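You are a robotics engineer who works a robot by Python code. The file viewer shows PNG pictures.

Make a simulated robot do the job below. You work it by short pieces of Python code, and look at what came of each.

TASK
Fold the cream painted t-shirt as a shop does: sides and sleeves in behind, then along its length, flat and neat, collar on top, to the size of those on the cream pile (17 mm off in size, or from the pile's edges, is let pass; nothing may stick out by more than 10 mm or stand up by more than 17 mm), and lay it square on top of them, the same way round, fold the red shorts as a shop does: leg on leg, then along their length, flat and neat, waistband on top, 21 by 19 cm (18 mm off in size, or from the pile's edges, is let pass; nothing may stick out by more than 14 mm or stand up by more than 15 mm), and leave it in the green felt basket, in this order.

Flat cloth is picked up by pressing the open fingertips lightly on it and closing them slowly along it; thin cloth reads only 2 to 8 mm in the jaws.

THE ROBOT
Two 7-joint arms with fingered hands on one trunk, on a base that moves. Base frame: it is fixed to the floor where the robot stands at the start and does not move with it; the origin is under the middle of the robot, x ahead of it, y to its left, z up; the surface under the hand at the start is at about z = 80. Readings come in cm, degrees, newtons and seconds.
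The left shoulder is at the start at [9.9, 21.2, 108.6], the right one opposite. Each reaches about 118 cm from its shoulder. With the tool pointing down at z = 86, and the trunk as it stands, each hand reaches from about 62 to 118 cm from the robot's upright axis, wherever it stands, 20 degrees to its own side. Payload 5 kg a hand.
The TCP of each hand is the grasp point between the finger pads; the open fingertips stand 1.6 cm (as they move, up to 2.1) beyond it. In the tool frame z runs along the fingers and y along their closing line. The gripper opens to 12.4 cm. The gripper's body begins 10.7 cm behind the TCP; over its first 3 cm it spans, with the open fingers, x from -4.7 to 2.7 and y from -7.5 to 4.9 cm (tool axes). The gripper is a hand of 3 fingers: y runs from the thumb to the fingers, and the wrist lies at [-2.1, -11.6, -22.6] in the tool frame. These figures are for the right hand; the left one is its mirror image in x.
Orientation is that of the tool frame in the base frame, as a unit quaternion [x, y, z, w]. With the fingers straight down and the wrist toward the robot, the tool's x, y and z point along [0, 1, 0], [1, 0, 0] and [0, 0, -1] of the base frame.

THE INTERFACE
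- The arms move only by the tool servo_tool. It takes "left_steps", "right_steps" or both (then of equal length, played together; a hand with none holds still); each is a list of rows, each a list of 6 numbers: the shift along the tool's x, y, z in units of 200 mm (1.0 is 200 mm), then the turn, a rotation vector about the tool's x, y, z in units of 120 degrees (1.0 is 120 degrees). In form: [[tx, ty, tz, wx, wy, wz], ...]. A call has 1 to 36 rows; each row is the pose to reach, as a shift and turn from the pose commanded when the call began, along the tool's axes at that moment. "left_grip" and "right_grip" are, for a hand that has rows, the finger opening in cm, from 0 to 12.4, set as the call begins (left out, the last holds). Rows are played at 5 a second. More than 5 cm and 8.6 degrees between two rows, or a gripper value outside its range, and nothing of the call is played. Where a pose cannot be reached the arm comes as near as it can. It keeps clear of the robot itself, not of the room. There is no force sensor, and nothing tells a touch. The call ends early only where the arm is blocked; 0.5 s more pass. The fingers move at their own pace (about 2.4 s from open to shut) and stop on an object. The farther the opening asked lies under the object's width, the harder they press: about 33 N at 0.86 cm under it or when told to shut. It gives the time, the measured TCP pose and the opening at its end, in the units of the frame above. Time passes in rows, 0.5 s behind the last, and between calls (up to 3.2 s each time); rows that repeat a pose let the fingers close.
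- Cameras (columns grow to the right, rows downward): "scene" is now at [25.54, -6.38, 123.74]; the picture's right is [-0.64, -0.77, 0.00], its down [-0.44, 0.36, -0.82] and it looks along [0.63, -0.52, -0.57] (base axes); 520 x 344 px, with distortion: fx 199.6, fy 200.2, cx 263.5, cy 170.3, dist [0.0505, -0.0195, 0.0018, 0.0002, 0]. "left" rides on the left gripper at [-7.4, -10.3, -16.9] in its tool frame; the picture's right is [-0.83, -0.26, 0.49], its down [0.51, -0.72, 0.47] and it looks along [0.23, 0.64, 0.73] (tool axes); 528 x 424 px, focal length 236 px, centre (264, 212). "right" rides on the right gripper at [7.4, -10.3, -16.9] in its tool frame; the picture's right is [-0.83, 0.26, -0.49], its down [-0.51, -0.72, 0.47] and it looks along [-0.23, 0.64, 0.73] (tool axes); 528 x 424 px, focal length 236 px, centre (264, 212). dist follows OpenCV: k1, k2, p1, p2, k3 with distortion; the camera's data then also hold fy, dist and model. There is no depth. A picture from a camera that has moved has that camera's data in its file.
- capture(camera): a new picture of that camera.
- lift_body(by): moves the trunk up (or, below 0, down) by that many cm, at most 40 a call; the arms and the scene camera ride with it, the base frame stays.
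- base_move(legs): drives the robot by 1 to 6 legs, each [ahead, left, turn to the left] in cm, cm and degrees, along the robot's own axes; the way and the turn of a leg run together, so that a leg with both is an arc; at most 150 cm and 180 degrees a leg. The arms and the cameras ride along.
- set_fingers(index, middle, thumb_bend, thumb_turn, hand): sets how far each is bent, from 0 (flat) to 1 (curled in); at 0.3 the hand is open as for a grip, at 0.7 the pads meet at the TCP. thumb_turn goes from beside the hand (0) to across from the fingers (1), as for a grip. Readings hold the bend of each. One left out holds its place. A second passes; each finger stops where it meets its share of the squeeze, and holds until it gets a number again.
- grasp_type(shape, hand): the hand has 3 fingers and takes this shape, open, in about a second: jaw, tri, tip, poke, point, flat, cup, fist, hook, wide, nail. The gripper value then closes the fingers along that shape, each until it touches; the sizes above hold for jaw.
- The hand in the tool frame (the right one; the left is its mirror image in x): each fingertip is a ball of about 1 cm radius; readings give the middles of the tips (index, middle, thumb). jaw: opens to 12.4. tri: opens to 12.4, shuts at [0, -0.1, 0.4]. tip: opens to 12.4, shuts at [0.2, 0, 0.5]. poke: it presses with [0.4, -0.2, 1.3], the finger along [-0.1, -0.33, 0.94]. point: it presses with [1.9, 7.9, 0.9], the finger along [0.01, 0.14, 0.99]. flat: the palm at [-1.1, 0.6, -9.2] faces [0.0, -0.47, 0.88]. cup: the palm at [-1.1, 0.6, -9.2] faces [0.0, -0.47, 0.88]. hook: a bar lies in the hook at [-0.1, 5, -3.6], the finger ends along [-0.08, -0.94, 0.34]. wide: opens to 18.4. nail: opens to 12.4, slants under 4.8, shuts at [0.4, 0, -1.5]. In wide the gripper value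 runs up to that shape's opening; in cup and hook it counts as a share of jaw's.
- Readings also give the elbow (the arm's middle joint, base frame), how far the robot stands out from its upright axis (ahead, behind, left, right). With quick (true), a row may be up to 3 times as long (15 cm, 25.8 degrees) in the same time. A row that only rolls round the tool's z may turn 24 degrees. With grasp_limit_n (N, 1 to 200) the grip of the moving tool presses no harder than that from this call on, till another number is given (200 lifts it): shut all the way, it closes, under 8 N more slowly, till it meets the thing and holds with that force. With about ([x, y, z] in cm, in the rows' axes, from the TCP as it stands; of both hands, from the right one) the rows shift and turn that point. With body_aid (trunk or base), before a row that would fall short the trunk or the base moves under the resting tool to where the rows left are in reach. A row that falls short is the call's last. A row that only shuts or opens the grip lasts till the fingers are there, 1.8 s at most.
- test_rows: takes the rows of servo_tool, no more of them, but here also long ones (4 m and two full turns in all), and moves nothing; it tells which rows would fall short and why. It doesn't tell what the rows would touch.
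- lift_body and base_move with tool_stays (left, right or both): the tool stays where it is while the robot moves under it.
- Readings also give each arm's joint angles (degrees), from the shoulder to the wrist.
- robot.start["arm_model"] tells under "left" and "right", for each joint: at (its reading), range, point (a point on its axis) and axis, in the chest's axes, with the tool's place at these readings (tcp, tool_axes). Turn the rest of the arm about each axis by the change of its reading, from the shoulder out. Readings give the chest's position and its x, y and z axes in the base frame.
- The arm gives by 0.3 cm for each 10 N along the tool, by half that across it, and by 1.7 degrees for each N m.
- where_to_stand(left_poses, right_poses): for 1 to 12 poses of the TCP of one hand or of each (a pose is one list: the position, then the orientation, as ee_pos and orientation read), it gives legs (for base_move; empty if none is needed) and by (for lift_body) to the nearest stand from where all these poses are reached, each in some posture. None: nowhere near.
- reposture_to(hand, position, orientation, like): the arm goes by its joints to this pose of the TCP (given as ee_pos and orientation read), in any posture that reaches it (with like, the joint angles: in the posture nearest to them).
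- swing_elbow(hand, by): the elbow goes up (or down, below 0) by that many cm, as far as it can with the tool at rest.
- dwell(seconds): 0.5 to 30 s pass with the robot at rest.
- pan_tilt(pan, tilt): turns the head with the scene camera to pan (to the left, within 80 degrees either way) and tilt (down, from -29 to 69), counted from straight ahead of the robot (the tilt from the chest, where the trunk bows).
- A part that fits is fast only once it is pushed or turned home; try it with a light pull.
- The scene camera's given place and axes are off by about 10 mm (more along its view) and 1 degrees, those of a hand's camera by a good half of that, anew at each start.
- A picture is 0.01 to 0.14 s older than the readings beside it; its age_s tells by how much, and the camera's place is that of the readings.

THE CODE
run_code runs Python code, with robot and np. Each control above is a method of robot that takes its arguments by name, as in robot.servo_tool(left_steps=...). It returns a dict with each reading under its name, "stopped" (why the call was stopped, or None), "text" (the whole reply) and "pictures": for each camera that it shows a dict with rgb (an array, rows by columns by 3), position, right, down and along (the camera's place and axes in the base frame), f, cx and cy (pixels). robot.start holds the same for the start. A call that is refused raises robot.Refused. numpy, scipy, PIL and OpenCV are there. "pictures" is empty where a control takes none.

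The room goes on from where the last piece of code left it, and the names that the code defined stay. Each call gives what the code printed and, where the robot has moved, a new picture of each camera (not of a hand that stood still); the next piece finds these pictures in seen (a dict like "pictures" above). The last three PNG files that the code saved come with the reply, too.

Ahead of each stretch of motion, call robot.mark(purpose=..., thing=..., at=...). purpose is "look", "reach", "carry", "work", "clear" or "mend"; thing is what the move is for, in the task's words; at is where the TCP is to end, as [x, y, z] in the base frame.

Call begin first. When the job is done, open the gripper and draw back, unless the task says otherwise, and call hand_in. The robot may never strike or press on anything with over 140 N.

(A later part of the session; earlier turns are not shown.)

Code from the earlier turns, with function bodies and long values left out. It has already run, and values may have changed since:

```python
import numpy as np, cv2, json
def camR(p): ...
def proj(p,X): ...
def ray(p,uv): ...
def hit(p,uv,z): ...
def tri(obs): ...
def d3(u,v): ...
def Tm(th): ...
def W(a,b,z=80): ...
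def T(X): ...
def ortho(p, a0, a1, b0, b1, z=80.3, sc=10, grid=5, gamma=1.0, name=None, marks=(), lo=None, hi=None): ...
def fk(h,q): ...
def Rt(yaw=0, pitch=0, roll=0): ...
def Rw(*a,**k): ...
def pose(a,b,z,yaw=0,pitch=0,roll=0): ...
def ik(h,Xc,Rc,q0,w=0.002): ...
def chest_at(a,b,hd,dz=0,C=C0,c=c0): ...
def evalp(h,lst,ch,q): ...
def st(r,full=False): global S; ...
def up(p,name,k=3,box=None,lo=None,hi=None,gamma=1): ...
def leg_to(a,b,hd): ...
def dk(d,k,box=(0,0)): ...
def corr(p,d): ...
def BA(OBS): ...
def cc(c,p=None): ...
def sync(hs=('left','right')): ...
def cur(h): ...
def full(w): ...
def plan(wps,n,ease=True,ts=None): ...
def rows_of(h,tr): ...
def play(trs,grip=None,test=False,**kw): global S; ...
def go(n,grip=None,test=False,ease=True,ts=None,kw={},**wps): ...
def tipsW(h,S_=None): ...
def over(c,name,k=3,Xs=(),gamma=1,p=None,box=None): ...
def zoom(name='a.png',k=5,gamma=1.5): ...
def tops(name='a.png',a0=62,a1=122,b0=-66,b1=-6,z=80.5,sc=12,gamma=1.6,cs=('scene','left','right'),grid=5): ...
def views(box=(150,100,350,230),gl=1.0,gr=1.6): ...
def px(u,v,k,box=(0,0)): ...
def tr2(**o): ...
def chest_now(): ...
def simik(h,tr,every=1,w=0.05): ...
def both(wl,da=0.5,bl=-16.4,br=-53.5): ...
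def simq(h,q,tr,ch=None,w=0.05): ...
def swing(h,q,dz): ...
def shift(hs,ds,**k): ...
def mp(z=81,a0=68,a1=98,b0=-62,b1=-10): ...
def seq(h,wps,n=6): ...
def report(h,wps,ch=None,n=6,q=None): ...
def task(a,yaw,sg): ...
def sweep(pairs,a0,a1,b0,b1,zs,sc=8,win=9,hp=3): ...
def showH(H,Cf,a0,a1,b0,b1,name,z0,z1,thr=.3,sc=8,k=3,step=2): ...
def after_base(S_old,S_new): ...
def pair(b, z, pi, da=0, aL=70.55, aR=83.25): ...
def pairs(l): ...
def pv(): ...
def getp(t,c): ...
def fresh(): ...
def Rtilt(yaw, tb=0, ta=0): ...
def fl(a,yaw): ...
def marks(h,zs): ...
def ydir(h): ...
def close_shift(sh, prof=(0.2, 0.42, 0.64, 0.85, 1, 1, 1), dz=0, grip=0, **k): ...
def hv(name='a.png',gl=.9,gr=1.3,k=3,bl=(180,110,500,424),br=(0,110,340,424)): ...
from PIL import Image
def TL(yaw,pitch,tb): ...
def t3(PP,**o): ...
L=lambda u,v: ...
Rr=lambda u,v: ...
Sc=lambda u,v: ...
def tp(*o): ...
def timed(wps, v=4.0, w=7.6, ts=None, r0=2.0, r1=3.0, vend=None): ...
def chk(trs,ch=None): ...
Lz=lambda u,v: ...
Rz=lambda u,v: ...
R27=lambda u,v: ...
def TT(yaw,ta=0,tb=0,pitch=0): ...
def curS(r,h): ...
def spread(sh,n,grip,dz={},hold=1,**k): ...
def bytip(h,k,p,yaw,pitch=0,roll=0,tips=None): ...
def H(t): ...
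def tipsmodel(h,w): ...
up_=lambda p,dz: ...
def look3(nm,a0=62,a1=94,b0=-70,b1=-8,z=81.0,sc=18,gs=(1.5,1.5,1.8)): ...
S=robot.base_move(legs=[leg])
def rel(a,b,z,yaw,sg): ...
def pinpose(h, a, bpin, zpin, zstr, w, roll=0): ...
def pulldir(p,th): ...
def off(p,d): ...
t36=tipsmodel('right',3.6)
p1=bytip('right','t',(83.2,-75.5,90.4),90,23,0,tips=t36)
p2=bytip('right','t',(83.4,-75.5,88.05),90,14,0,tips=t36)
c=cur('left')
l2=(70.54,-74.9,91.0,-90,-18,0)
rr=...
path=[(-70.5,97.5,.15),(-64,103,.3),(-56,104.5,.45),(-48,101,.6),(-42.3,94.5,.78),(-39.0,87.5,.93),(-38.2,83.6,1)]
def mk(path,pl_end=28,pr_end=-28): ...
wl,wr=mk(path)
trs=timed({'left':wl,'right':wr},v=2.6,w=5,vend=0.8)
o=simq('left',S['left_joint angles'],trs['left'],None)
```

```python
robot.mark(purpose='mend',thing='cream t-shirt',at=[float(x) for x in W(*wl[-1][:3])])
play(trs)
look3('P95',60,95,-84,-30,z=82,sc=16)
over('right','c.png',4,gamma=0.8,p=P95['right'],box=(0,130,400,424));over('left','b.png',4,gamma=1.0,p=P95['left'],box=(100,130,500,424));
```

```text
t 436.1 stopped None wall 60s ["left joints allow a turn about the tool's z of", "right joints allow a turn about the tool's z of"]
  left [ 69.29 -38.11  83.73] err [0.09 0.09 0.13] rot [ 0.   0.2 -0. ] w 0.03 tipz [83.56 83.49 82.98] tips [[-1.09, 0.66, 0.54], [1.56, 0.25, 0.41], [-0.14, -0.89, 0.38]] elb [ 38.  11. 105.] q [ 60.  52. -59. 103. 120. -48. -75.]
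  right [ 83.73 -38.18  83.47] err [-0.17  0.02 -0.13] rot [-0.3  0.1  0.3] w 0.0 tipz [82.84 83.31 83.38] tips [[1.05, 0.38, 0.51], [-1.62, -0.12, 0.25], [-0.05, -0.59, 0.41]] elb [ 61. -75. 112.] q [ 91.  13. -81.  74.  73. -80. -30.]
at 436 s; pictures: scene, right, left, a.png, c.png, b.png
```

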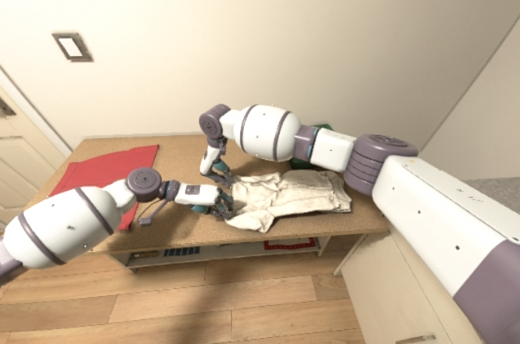

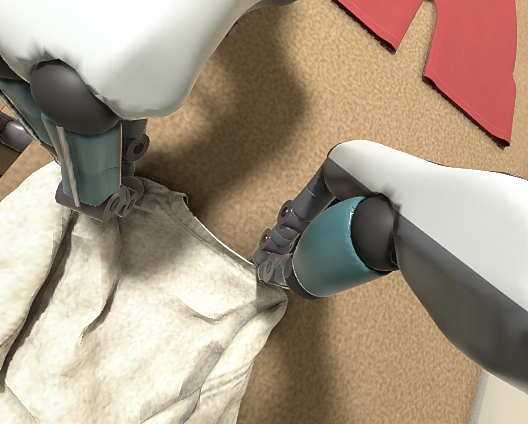

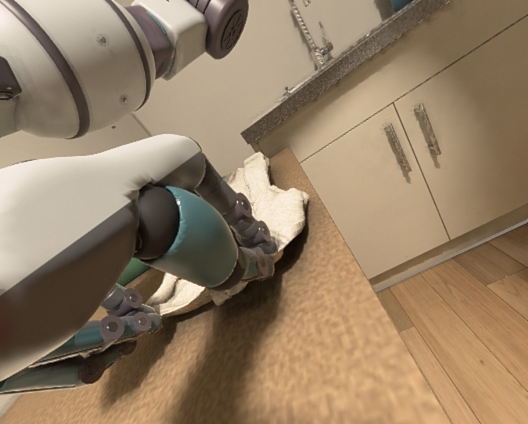

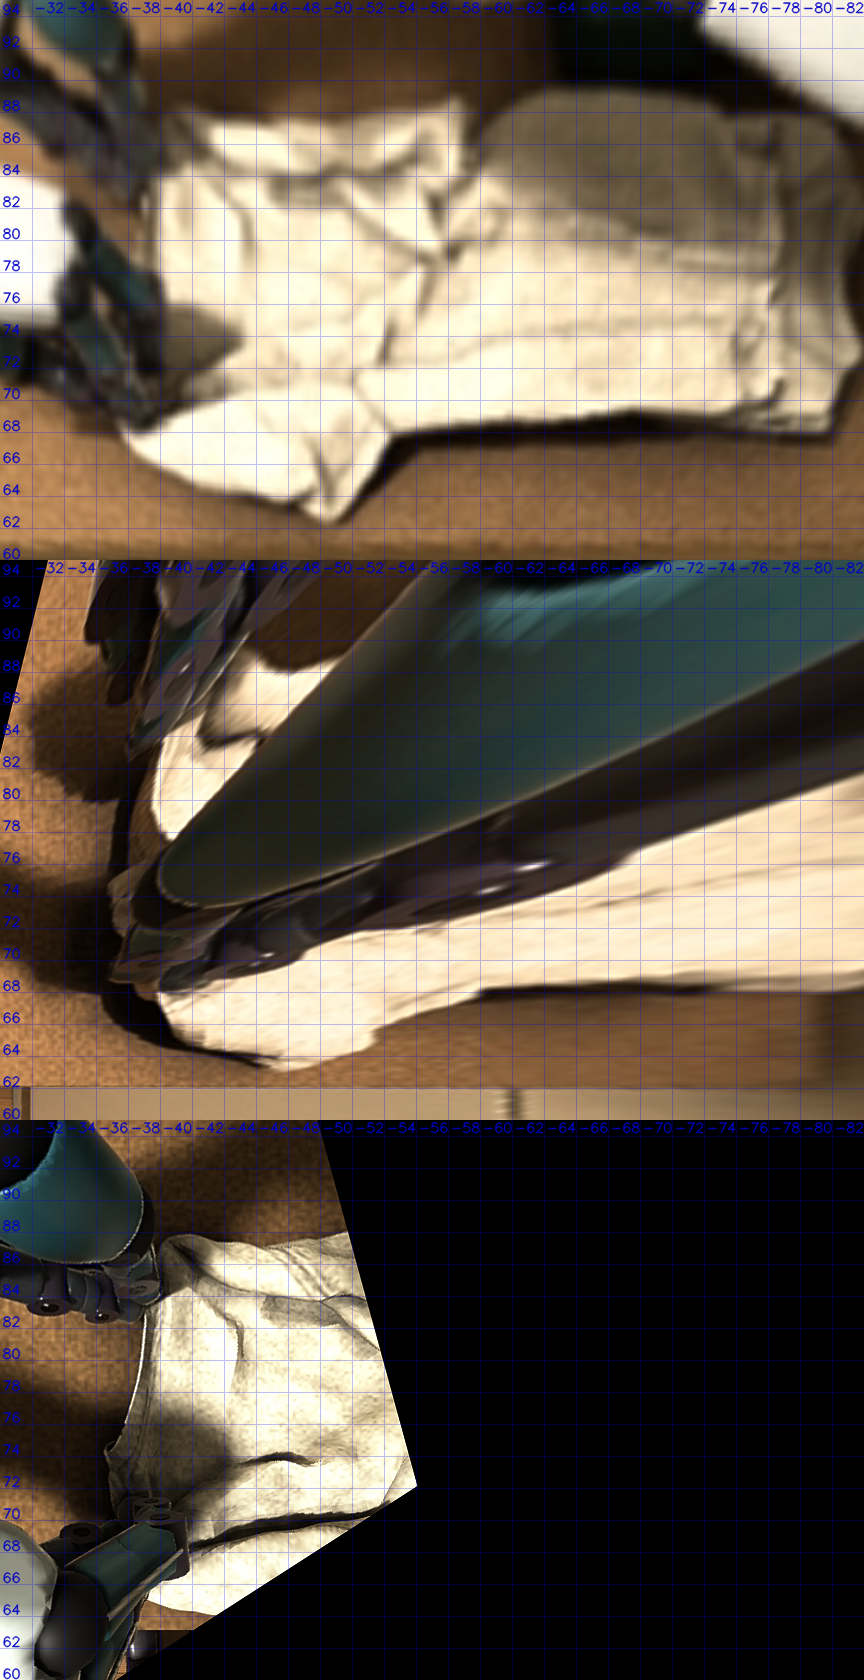

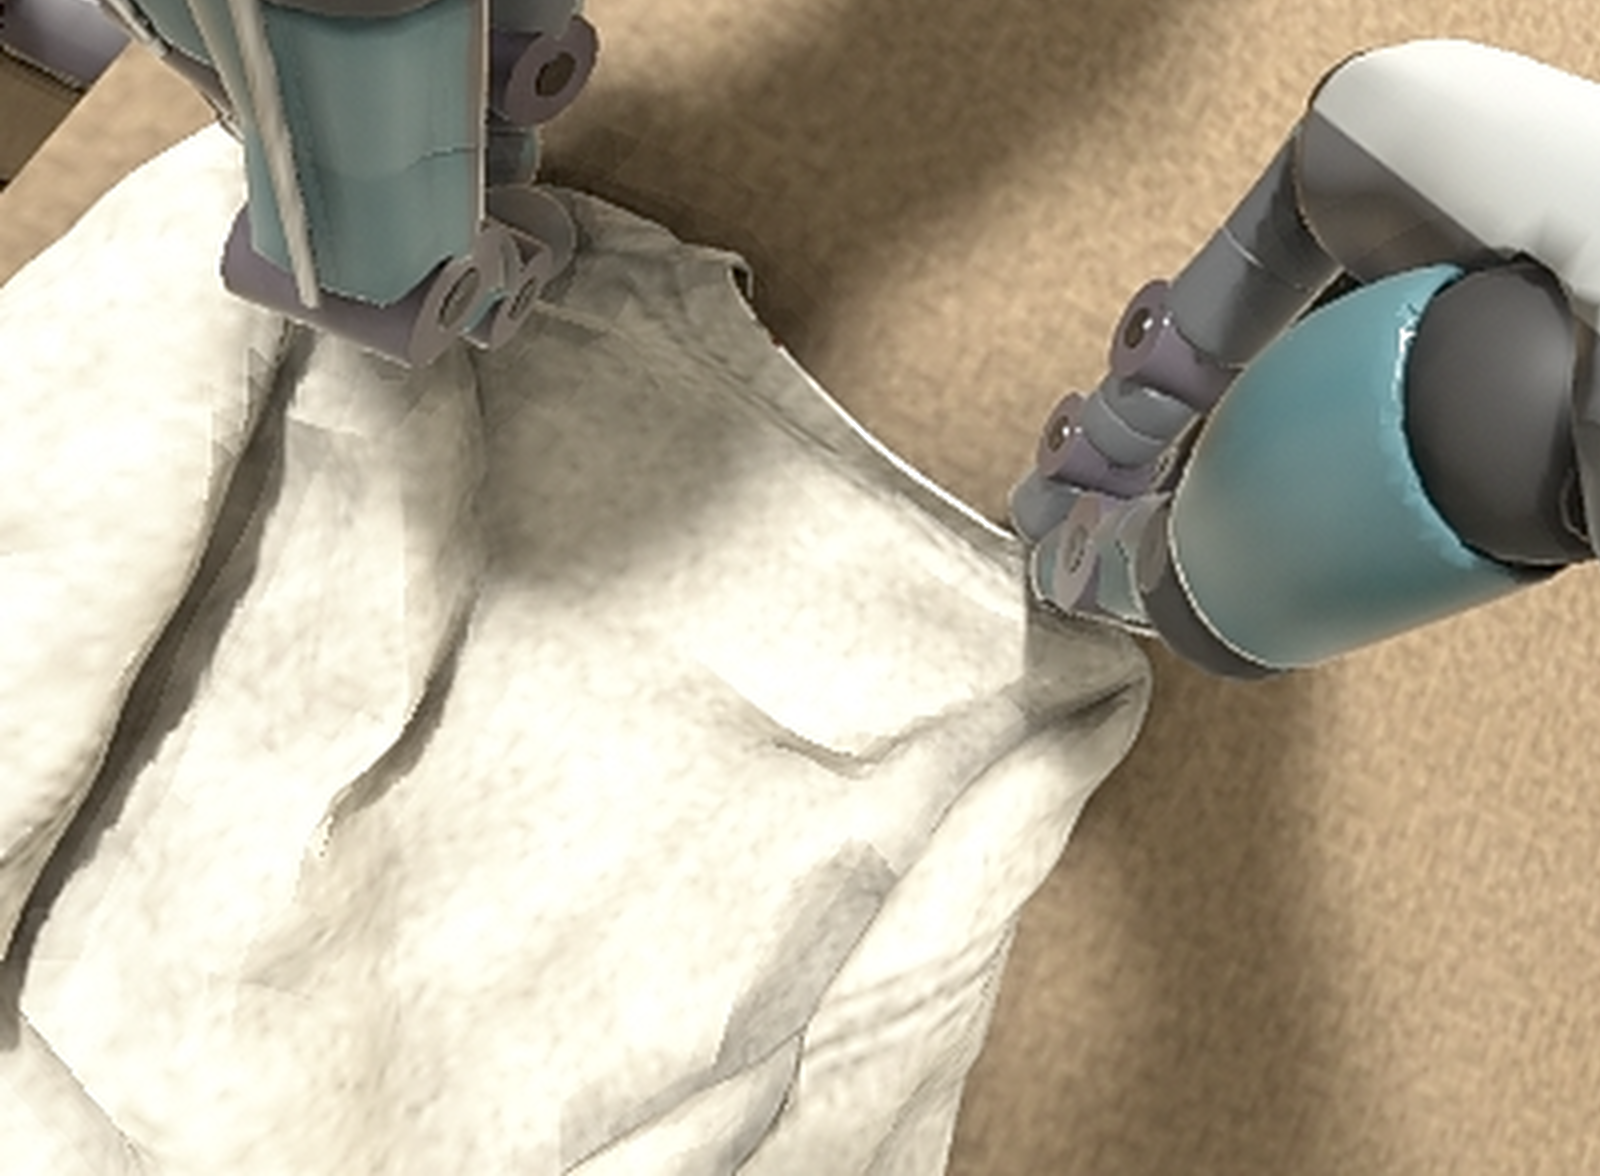

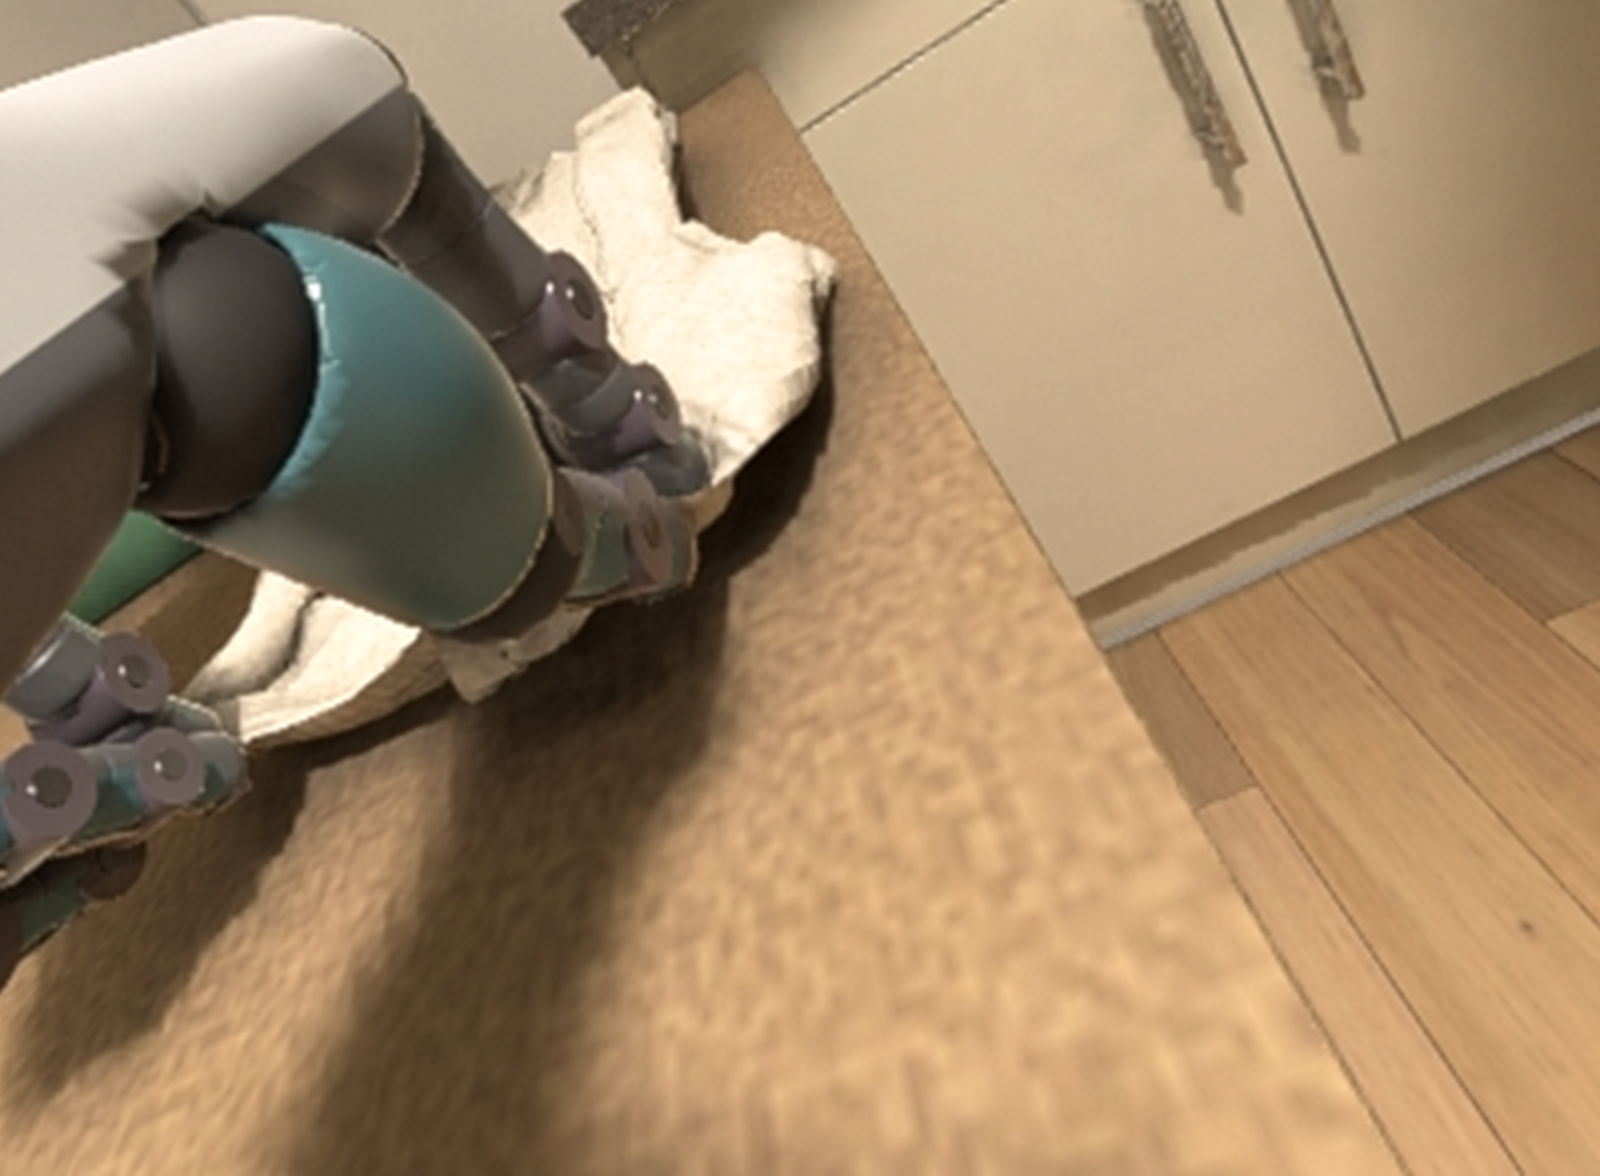

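```python
over('scene','a.png',11,gamma=2.2,p=P95['scene'],box=(205,160,365,240));over('right','c.png',5,gamma=2.5,p=P95['right'],box=(0,150,330,424));
ims=[ortho(cc(c,PP[c]),60,95,-84,-30,z=82,sc=16,grid=2,gamma=1.8) for PP,c in ((P66,'scene'),(P67,'scene'),(P67,'right'))]
Image.fromarray(np.vstack(ims)).save('b.png')
```

```text
at 436 s; pictures: a.png, c.png, b.png
```

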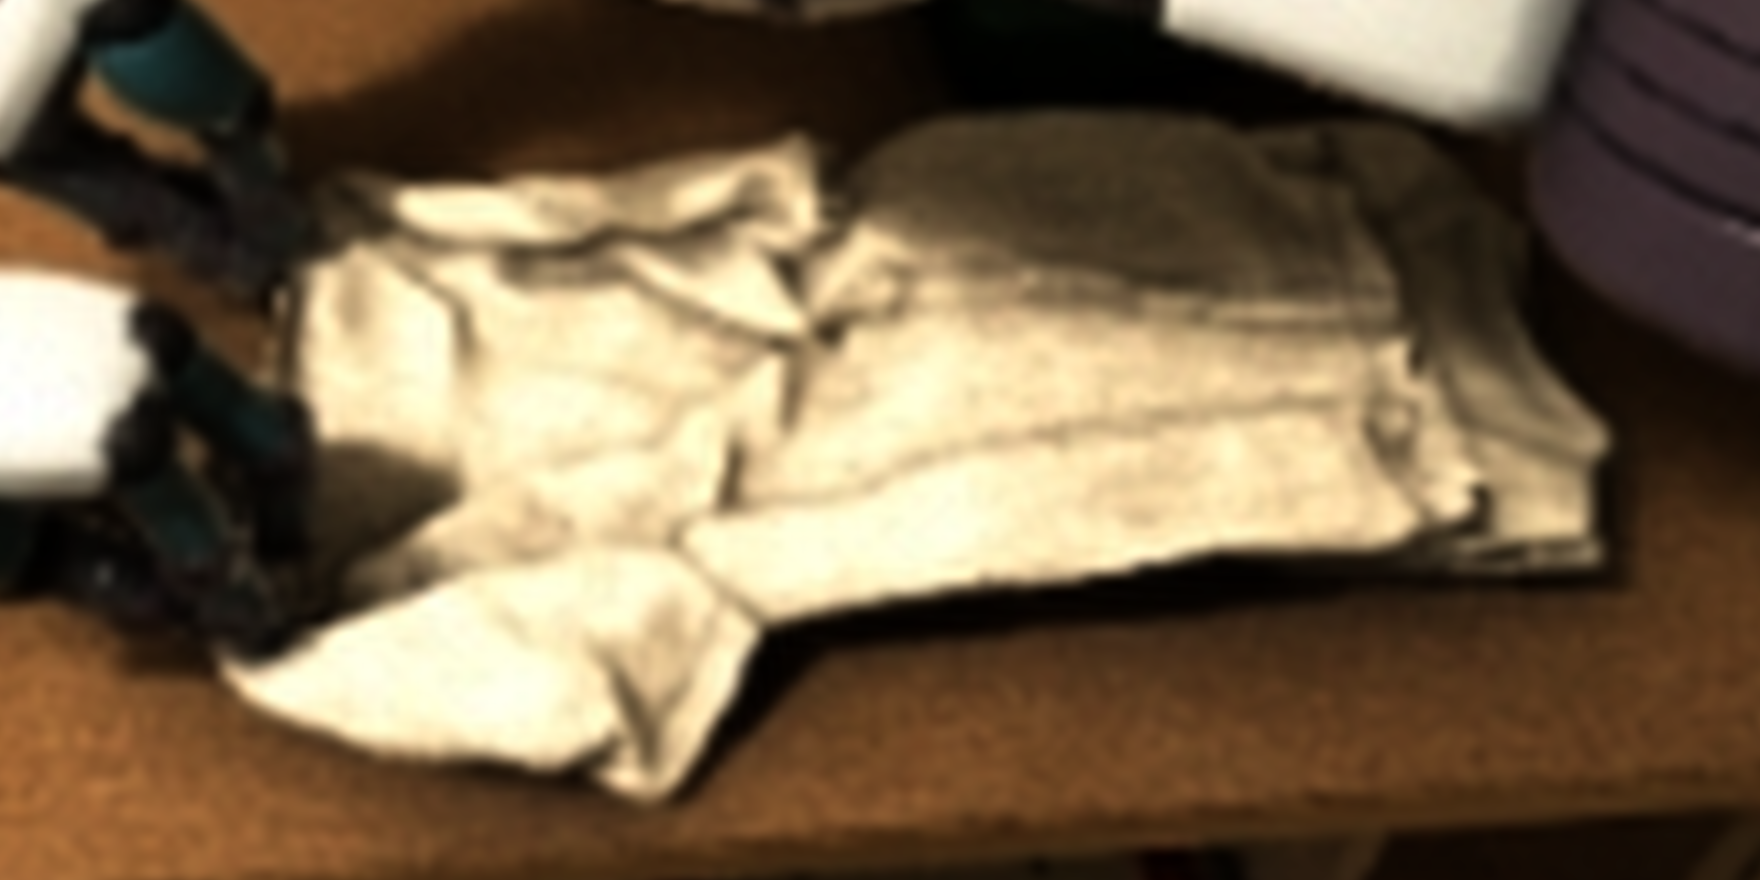

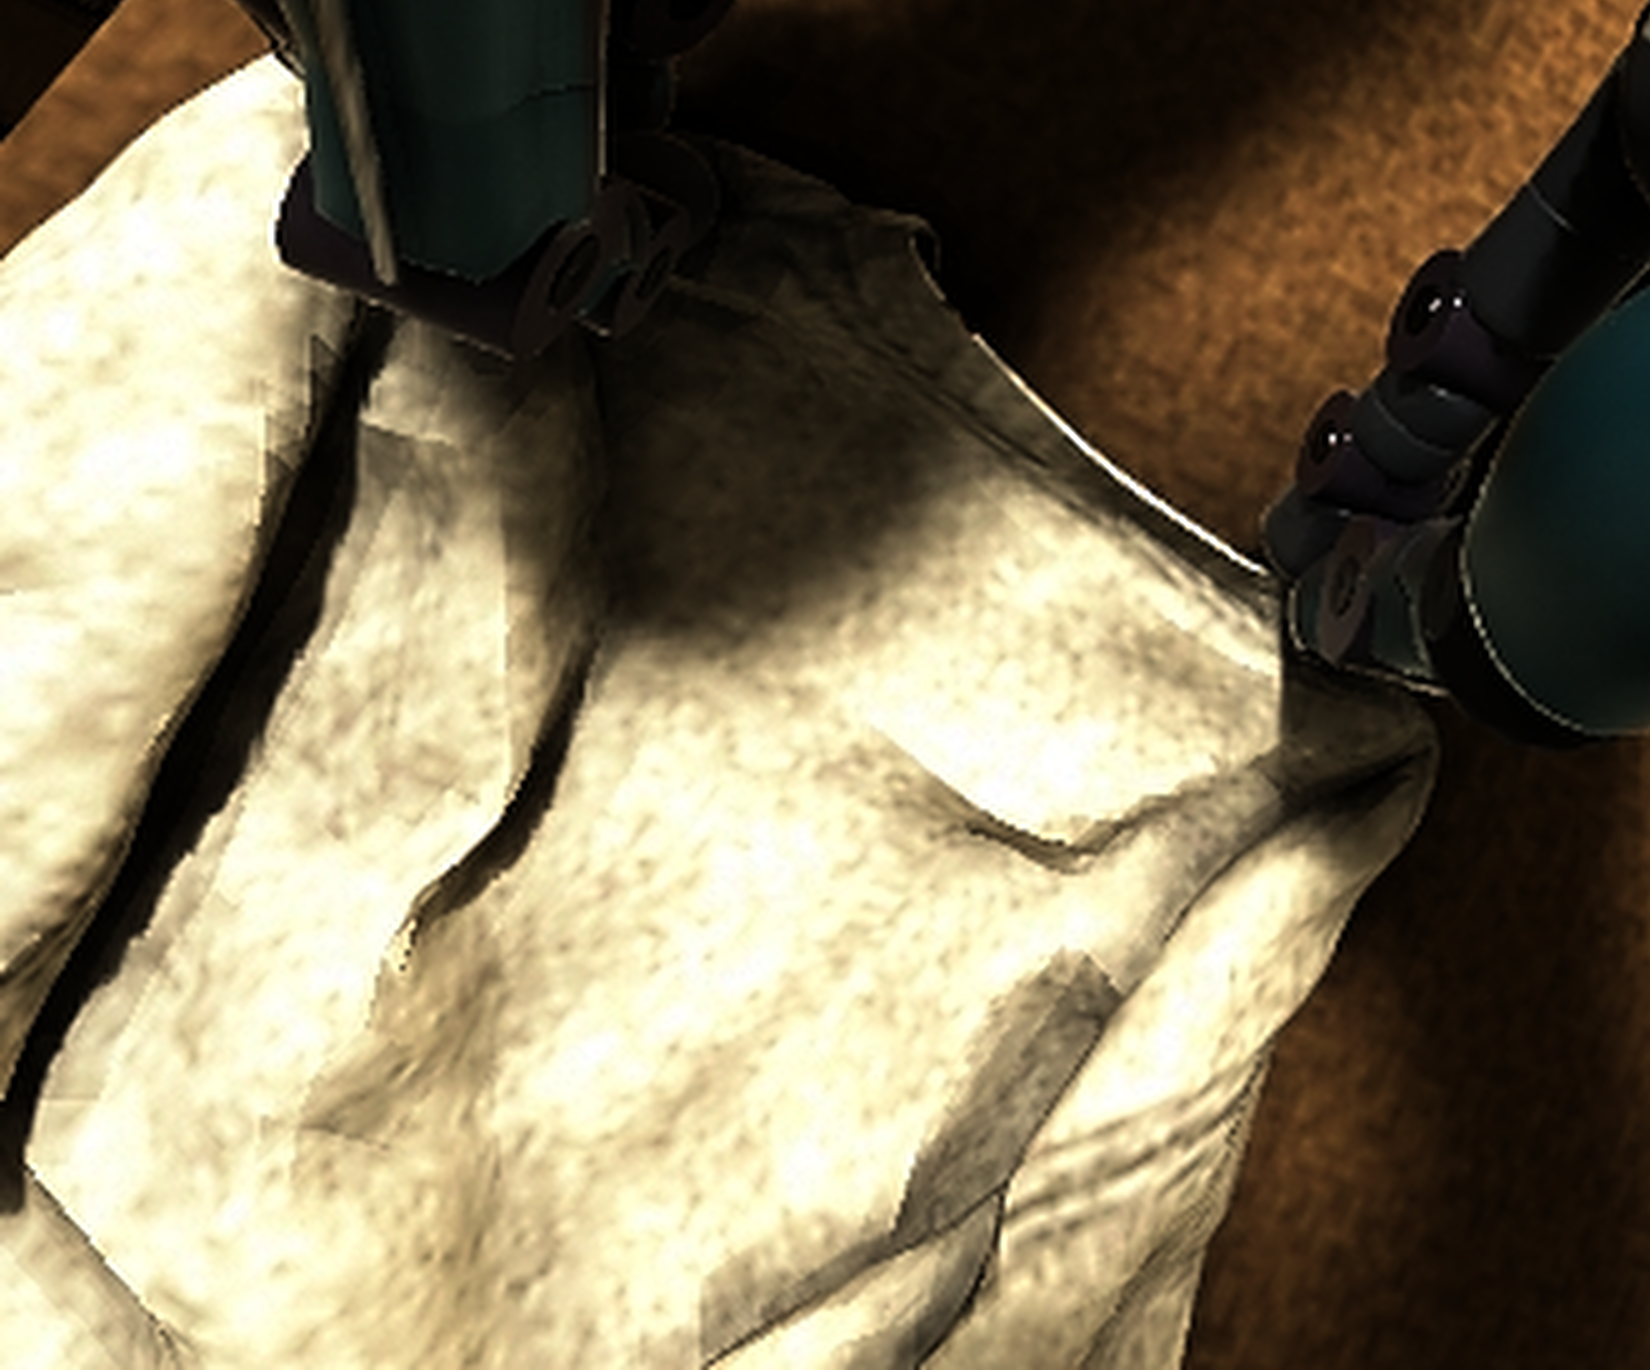

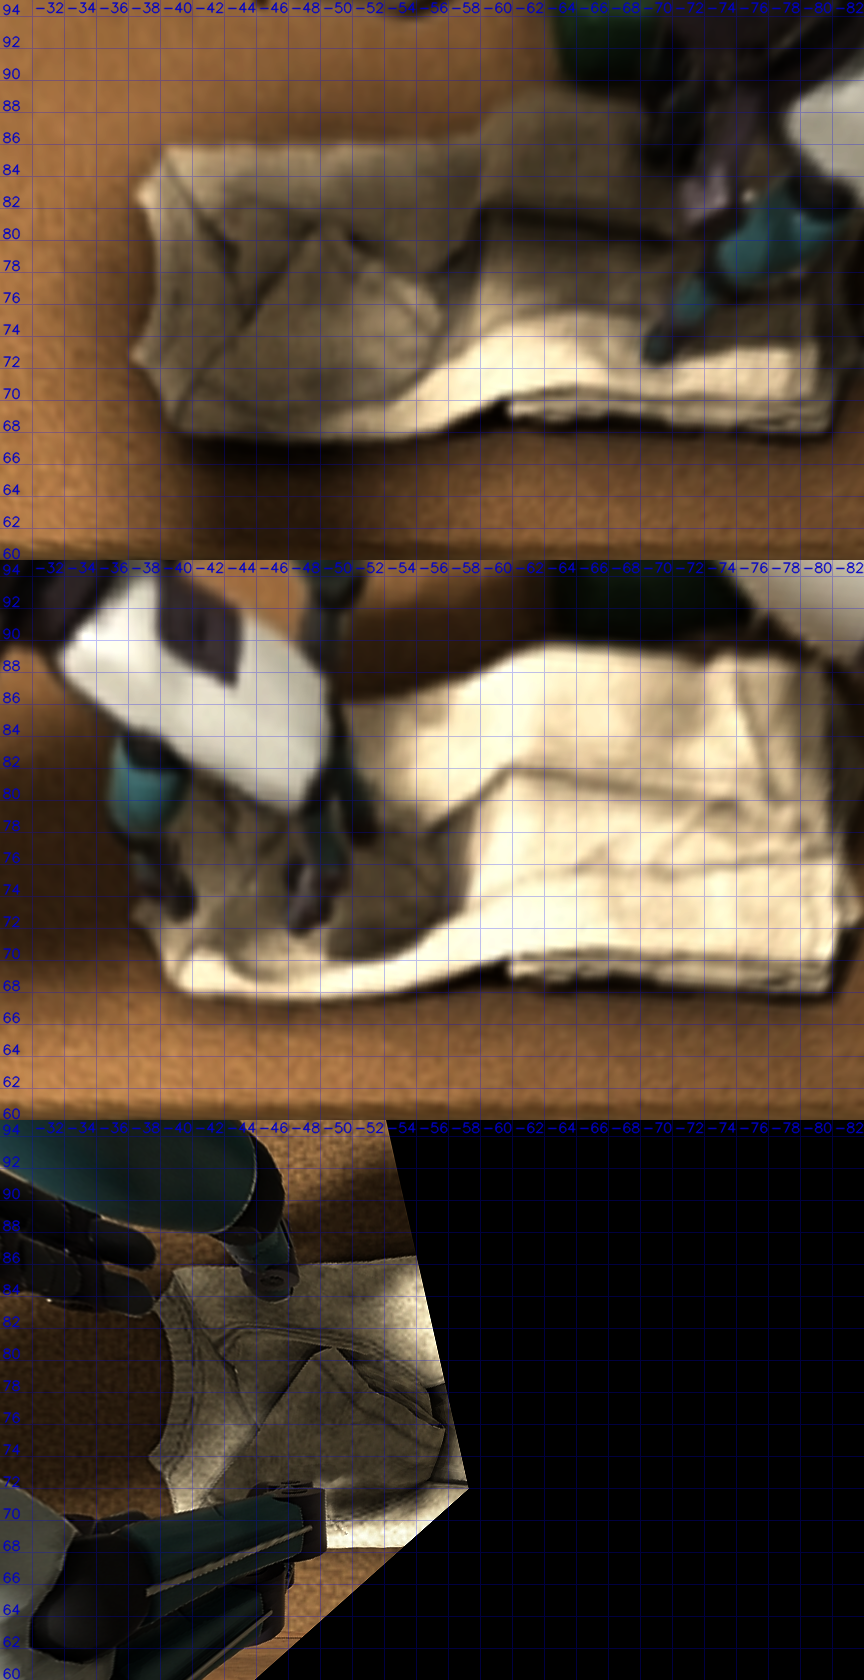

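```python
trs=timed({'left':[(69.1,-36,83.0,-90,28,0),(69.0,-33.7,82.3,-90,28,0)],'right':[(83.8,-36,83.0,90,-28,0),(83.7,-33.9,82.3,90,-28,0)]},v=1.3,vend=0.6)
chk(trs); play(trs)
robot.mark(purpose='mend',thing='cream t-shirt',at=[float(x) for x in W(68,-36,95)])
def rel2(a,b,z,yaw,sg):
    return [(a,b+0.2,z+0.3,yaw,sg*28,0),(a,b+0.5,z+0.5,yaw,sg*28,0),(a,b+1.0,z+0.6,yaw,sg*27,0),(a,b+2.0,z+0.7,yaw,sg*24,0),(a,b+3.2,z+1.2,yaw,sg*20,0),(a,b+4.0,z+2.6,yaw,sg*16,0),(a,b+4.0,z+4.8,yaw,sg*12,0)]
tl_=rel2(69.0,-33.7,82.3,-90,1); tr2=rel2(83.7,-33.9,82.3,90,-1)
tl_+=[(69,-30.7,89.6,-90,8,0),(68.6,-32.7,92,-90,4,0),(68,-35.2,93.8,-90,1,0),(67.5,-37.4,94.8,-90,-2,0),(67.2,-38.6,95,-90,-3,0)]
tr2+=[(84,-30.9,89.6,90,-8,0),(84.6,-33.2,92,90,-4,0),(85.3,-36.2,93.8,90,0,0),(86,-39,94.8,90,3,0),(86.3,-40.5,95,90,4,0)]
trs={'left':np.array(tl_),'right':np.array(tr2)}; chk(trs); play(trs,grip=2.8)
look3('P96',60,95,-76,-26,z=81.5,sc=17,gs=(2,2,2))
over('right','c.png',4,gamma=1.8,p=P96['right'],box=(0,130,400,424));over('left','b.png',4,gamma=1.8,p=P96['left'],box=(100,130,500,424));
```

```text
left 7 rows; maxstep 1.0 |q6|min 48.0 err 0.0 marg 40.0 end [ 58.  55. -57. 101. 124. -51. -81.] elb [ 36.  12. 105.]
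right 7 rows; maxstep 1.0 |q6|min 79.0 err 0.0 marg 31.0 end [ 91.   8. -82.  70.  72. -79. -30.] elb [ 62. -70. 111.]
t 438.0 stopped None wall 23s ["left joints allow a turn about the tool's z of", "right joints allow a turn about the tool's z of"]
  left [ 69.15 -33.54  82.33] err [0.15 0.16 0.03] rot [-0.   0.   0.1] w 0.03 tipz [82.16 82.09 81.58] tips [[-1.09, 0.66, 0.54], [1.56, 0.25, 0.41], [-0.14, -0.89, 0.38]] elb [ 36.  13. 105.] q [ 58.  56. -58. 101. 125. -50. -81.]
  right [ 83.6 -33.9  82.3] err [-0.1  0.   0. ] rot [-0.3  0.1  0.3] w 0.0 tipz [81.67 82.14 82.21] tips [[1.05, 0.38, 0.51], [-1.62, -0.12, 0.25], [-0.05, -0.59, 0.41]] elb [ 62. -70. 111.] q [ 90.   8. -82.  70.  72. -79. -29.]
left 12 rows; maxstep 8.0 |q6|min 51.0 err 0.1 marg 26.0 end [ 83.  50. -68. 118.  89. -67. -29.] elb [ 46.   9. 114.]
right 12 rows; maxstep 4.0 |q6|min 70.0 err 0.0 marg 30.0 end [ 86.  25. -62.  83.  90. -70. -43.] elb [ 58. -85. 110.]
t 441.3 stopped None wall 27s ["left joints allow a turn about the tool's z of", "right joints allow a turn about the tool's z of"]
  left [ 67.28 -38.65  95.18] err [ 0.08 -0.05  0.18] rot [-0.2  0.1 -0.1] w 2.94 tipz [94.54 94.69 94.97] tips [[-0.83, 2.39, 0.52], [1.52, 2.48, 0.37], [-0.13, -2.55, 0.34]] elb [ 46.   9. 114.] q [ 84.  51. -69. 118.  90. -66. -29.]
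  right [ 86.13 -40.5   95.17] err [-0.17 -0.    0.17] rot [0.  0.1 0.1] w 2.69 tipz [94.88 94.86 94.59] tips [[0.81, 2.32, 0.45], [-1.63, 2.41, 0.47], [0.04, -2.48, 0.41]] elb [ 57. -85. 110.] q [ 86.  25. -62.  83.  90. -70. -42.]
at 441 s; pictures: scene, right, left, a.png, c.png, b.png
```

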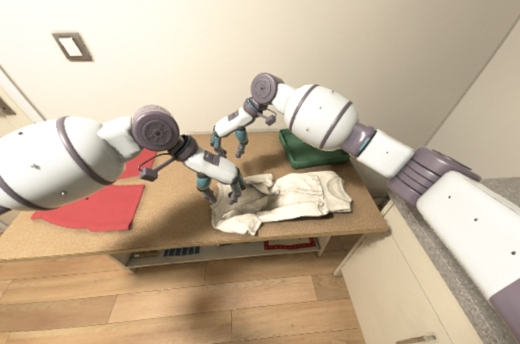

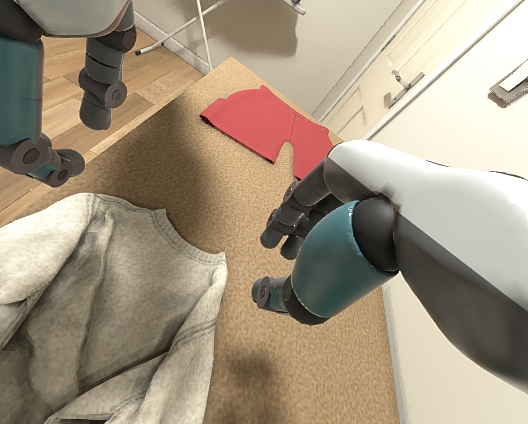

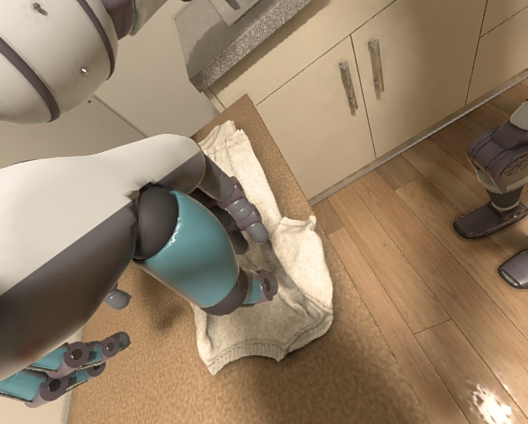

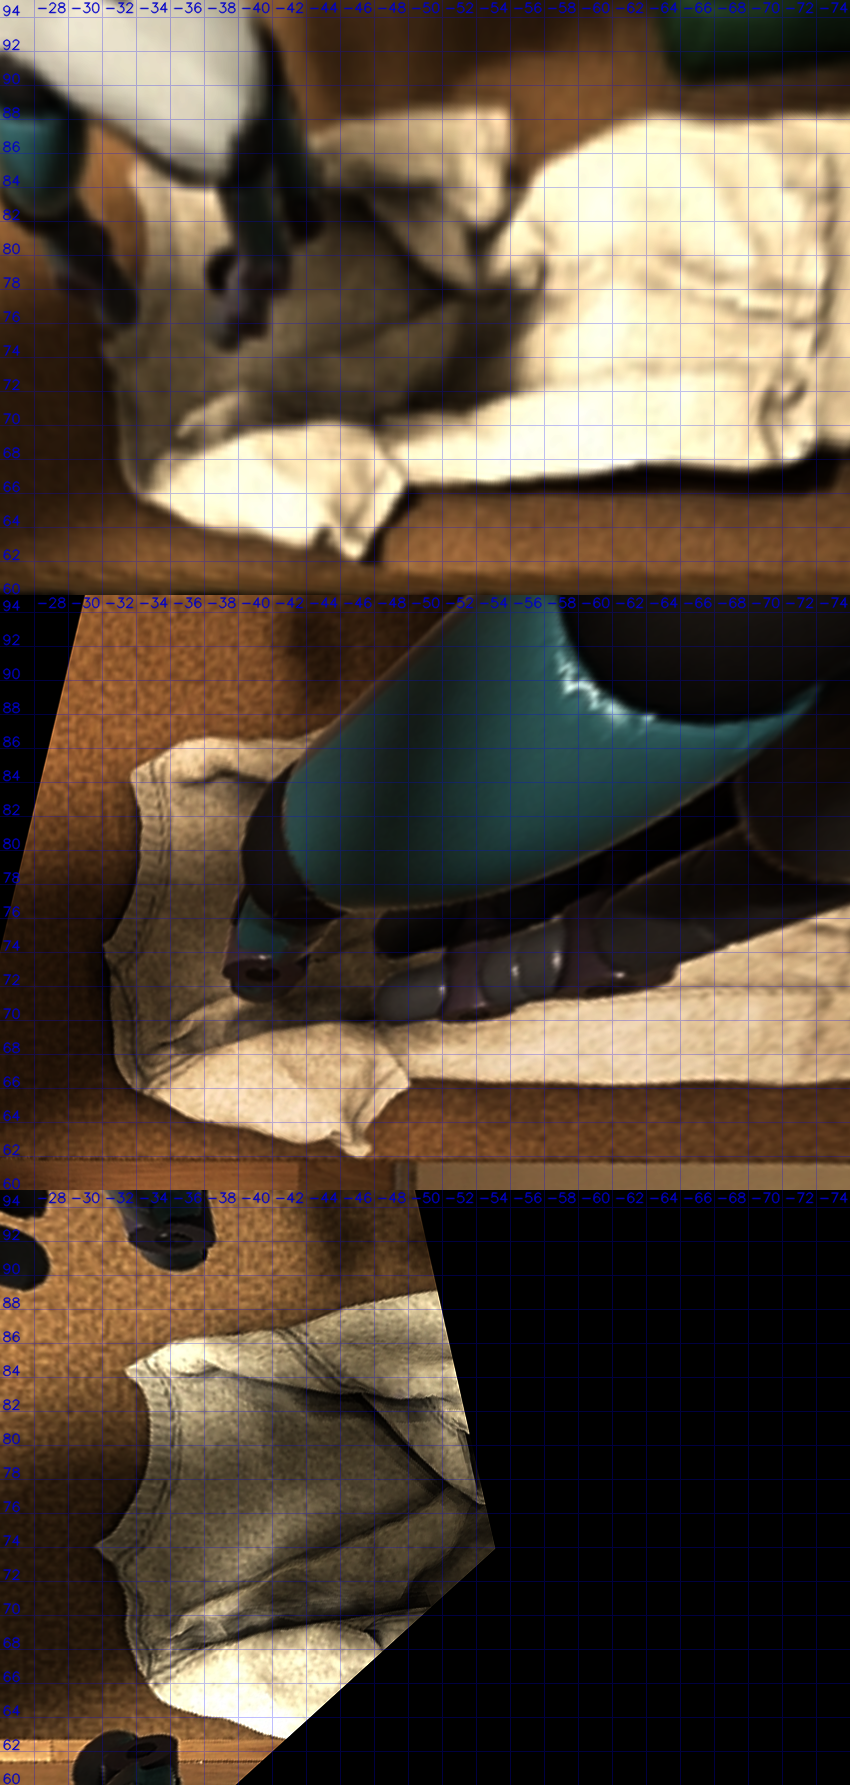

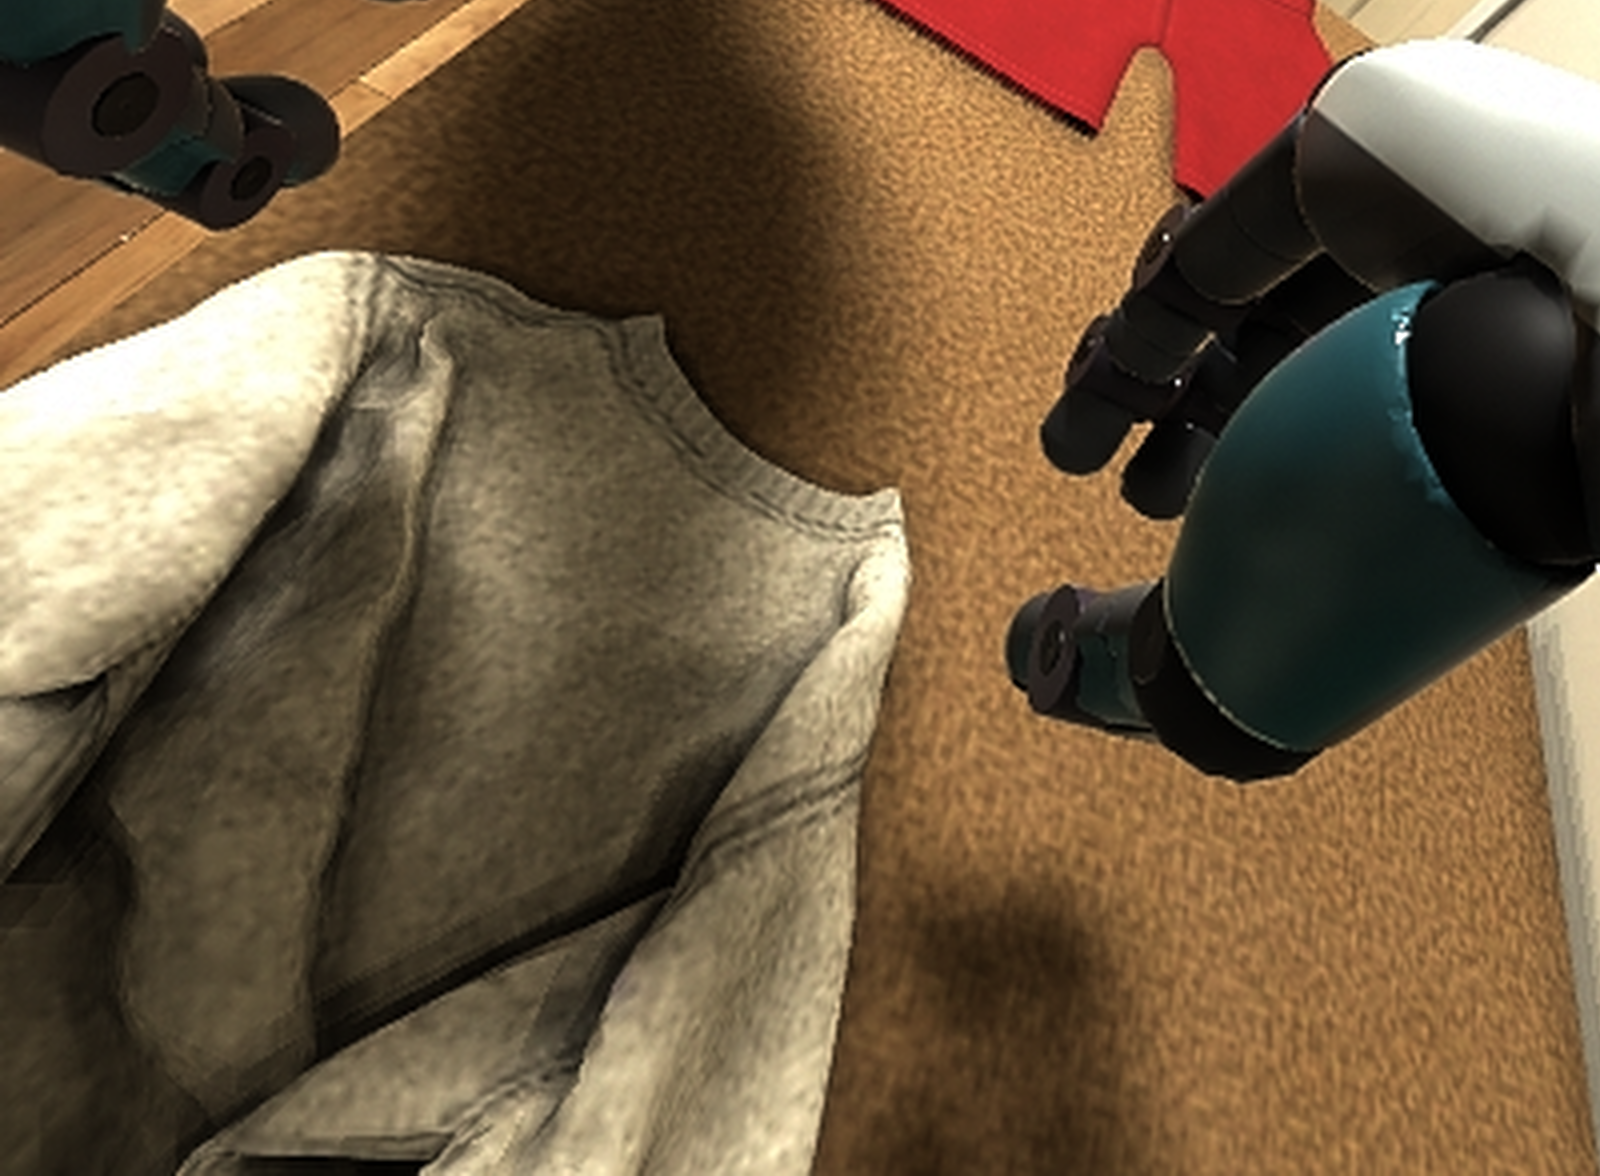

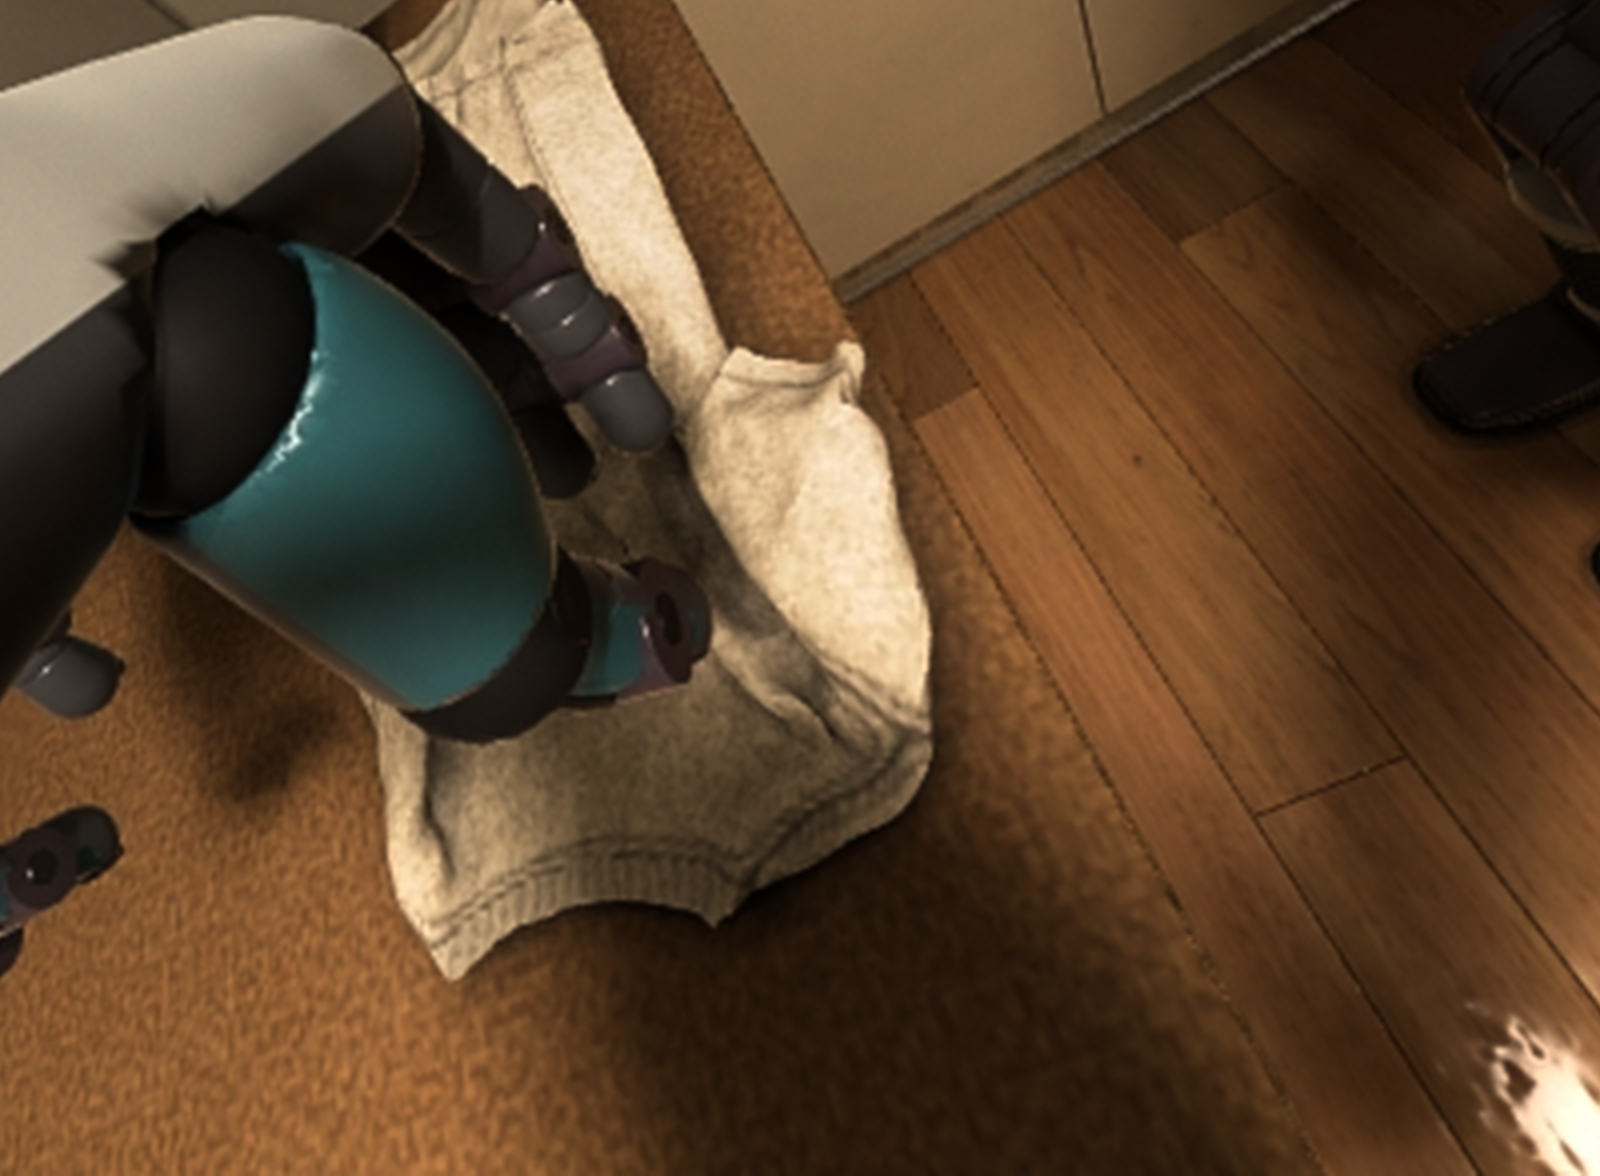

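```python
over('scene','a.png',12,gamma=2.2,p=P96['scene'],box=(200,160,360,240))
ims=[]
for n in (36,38,40,42,44,46,48,50,52,54,56,58):
    PP=globals().get(f'P{n}')
    if PP is None: continue
    im=ortho(cc('scene',PP['scene']),58,112,-66,-6,z=80.8,sc=8,grid=5,gamma=1.8); cv2.putText(im,str(n),(200,40),0,1,(255,0,255),2); ims.append(im)
while len(ims)%4: ims.append(np.zeros_like(ims[0]))
Image.fromarray(np.vstack([np.hstack(ims[i:i+4]) for i in range(0,len(ims),4)])).save('b.png')
```

```text
at 441 s; pictures: a.png, b.png
```

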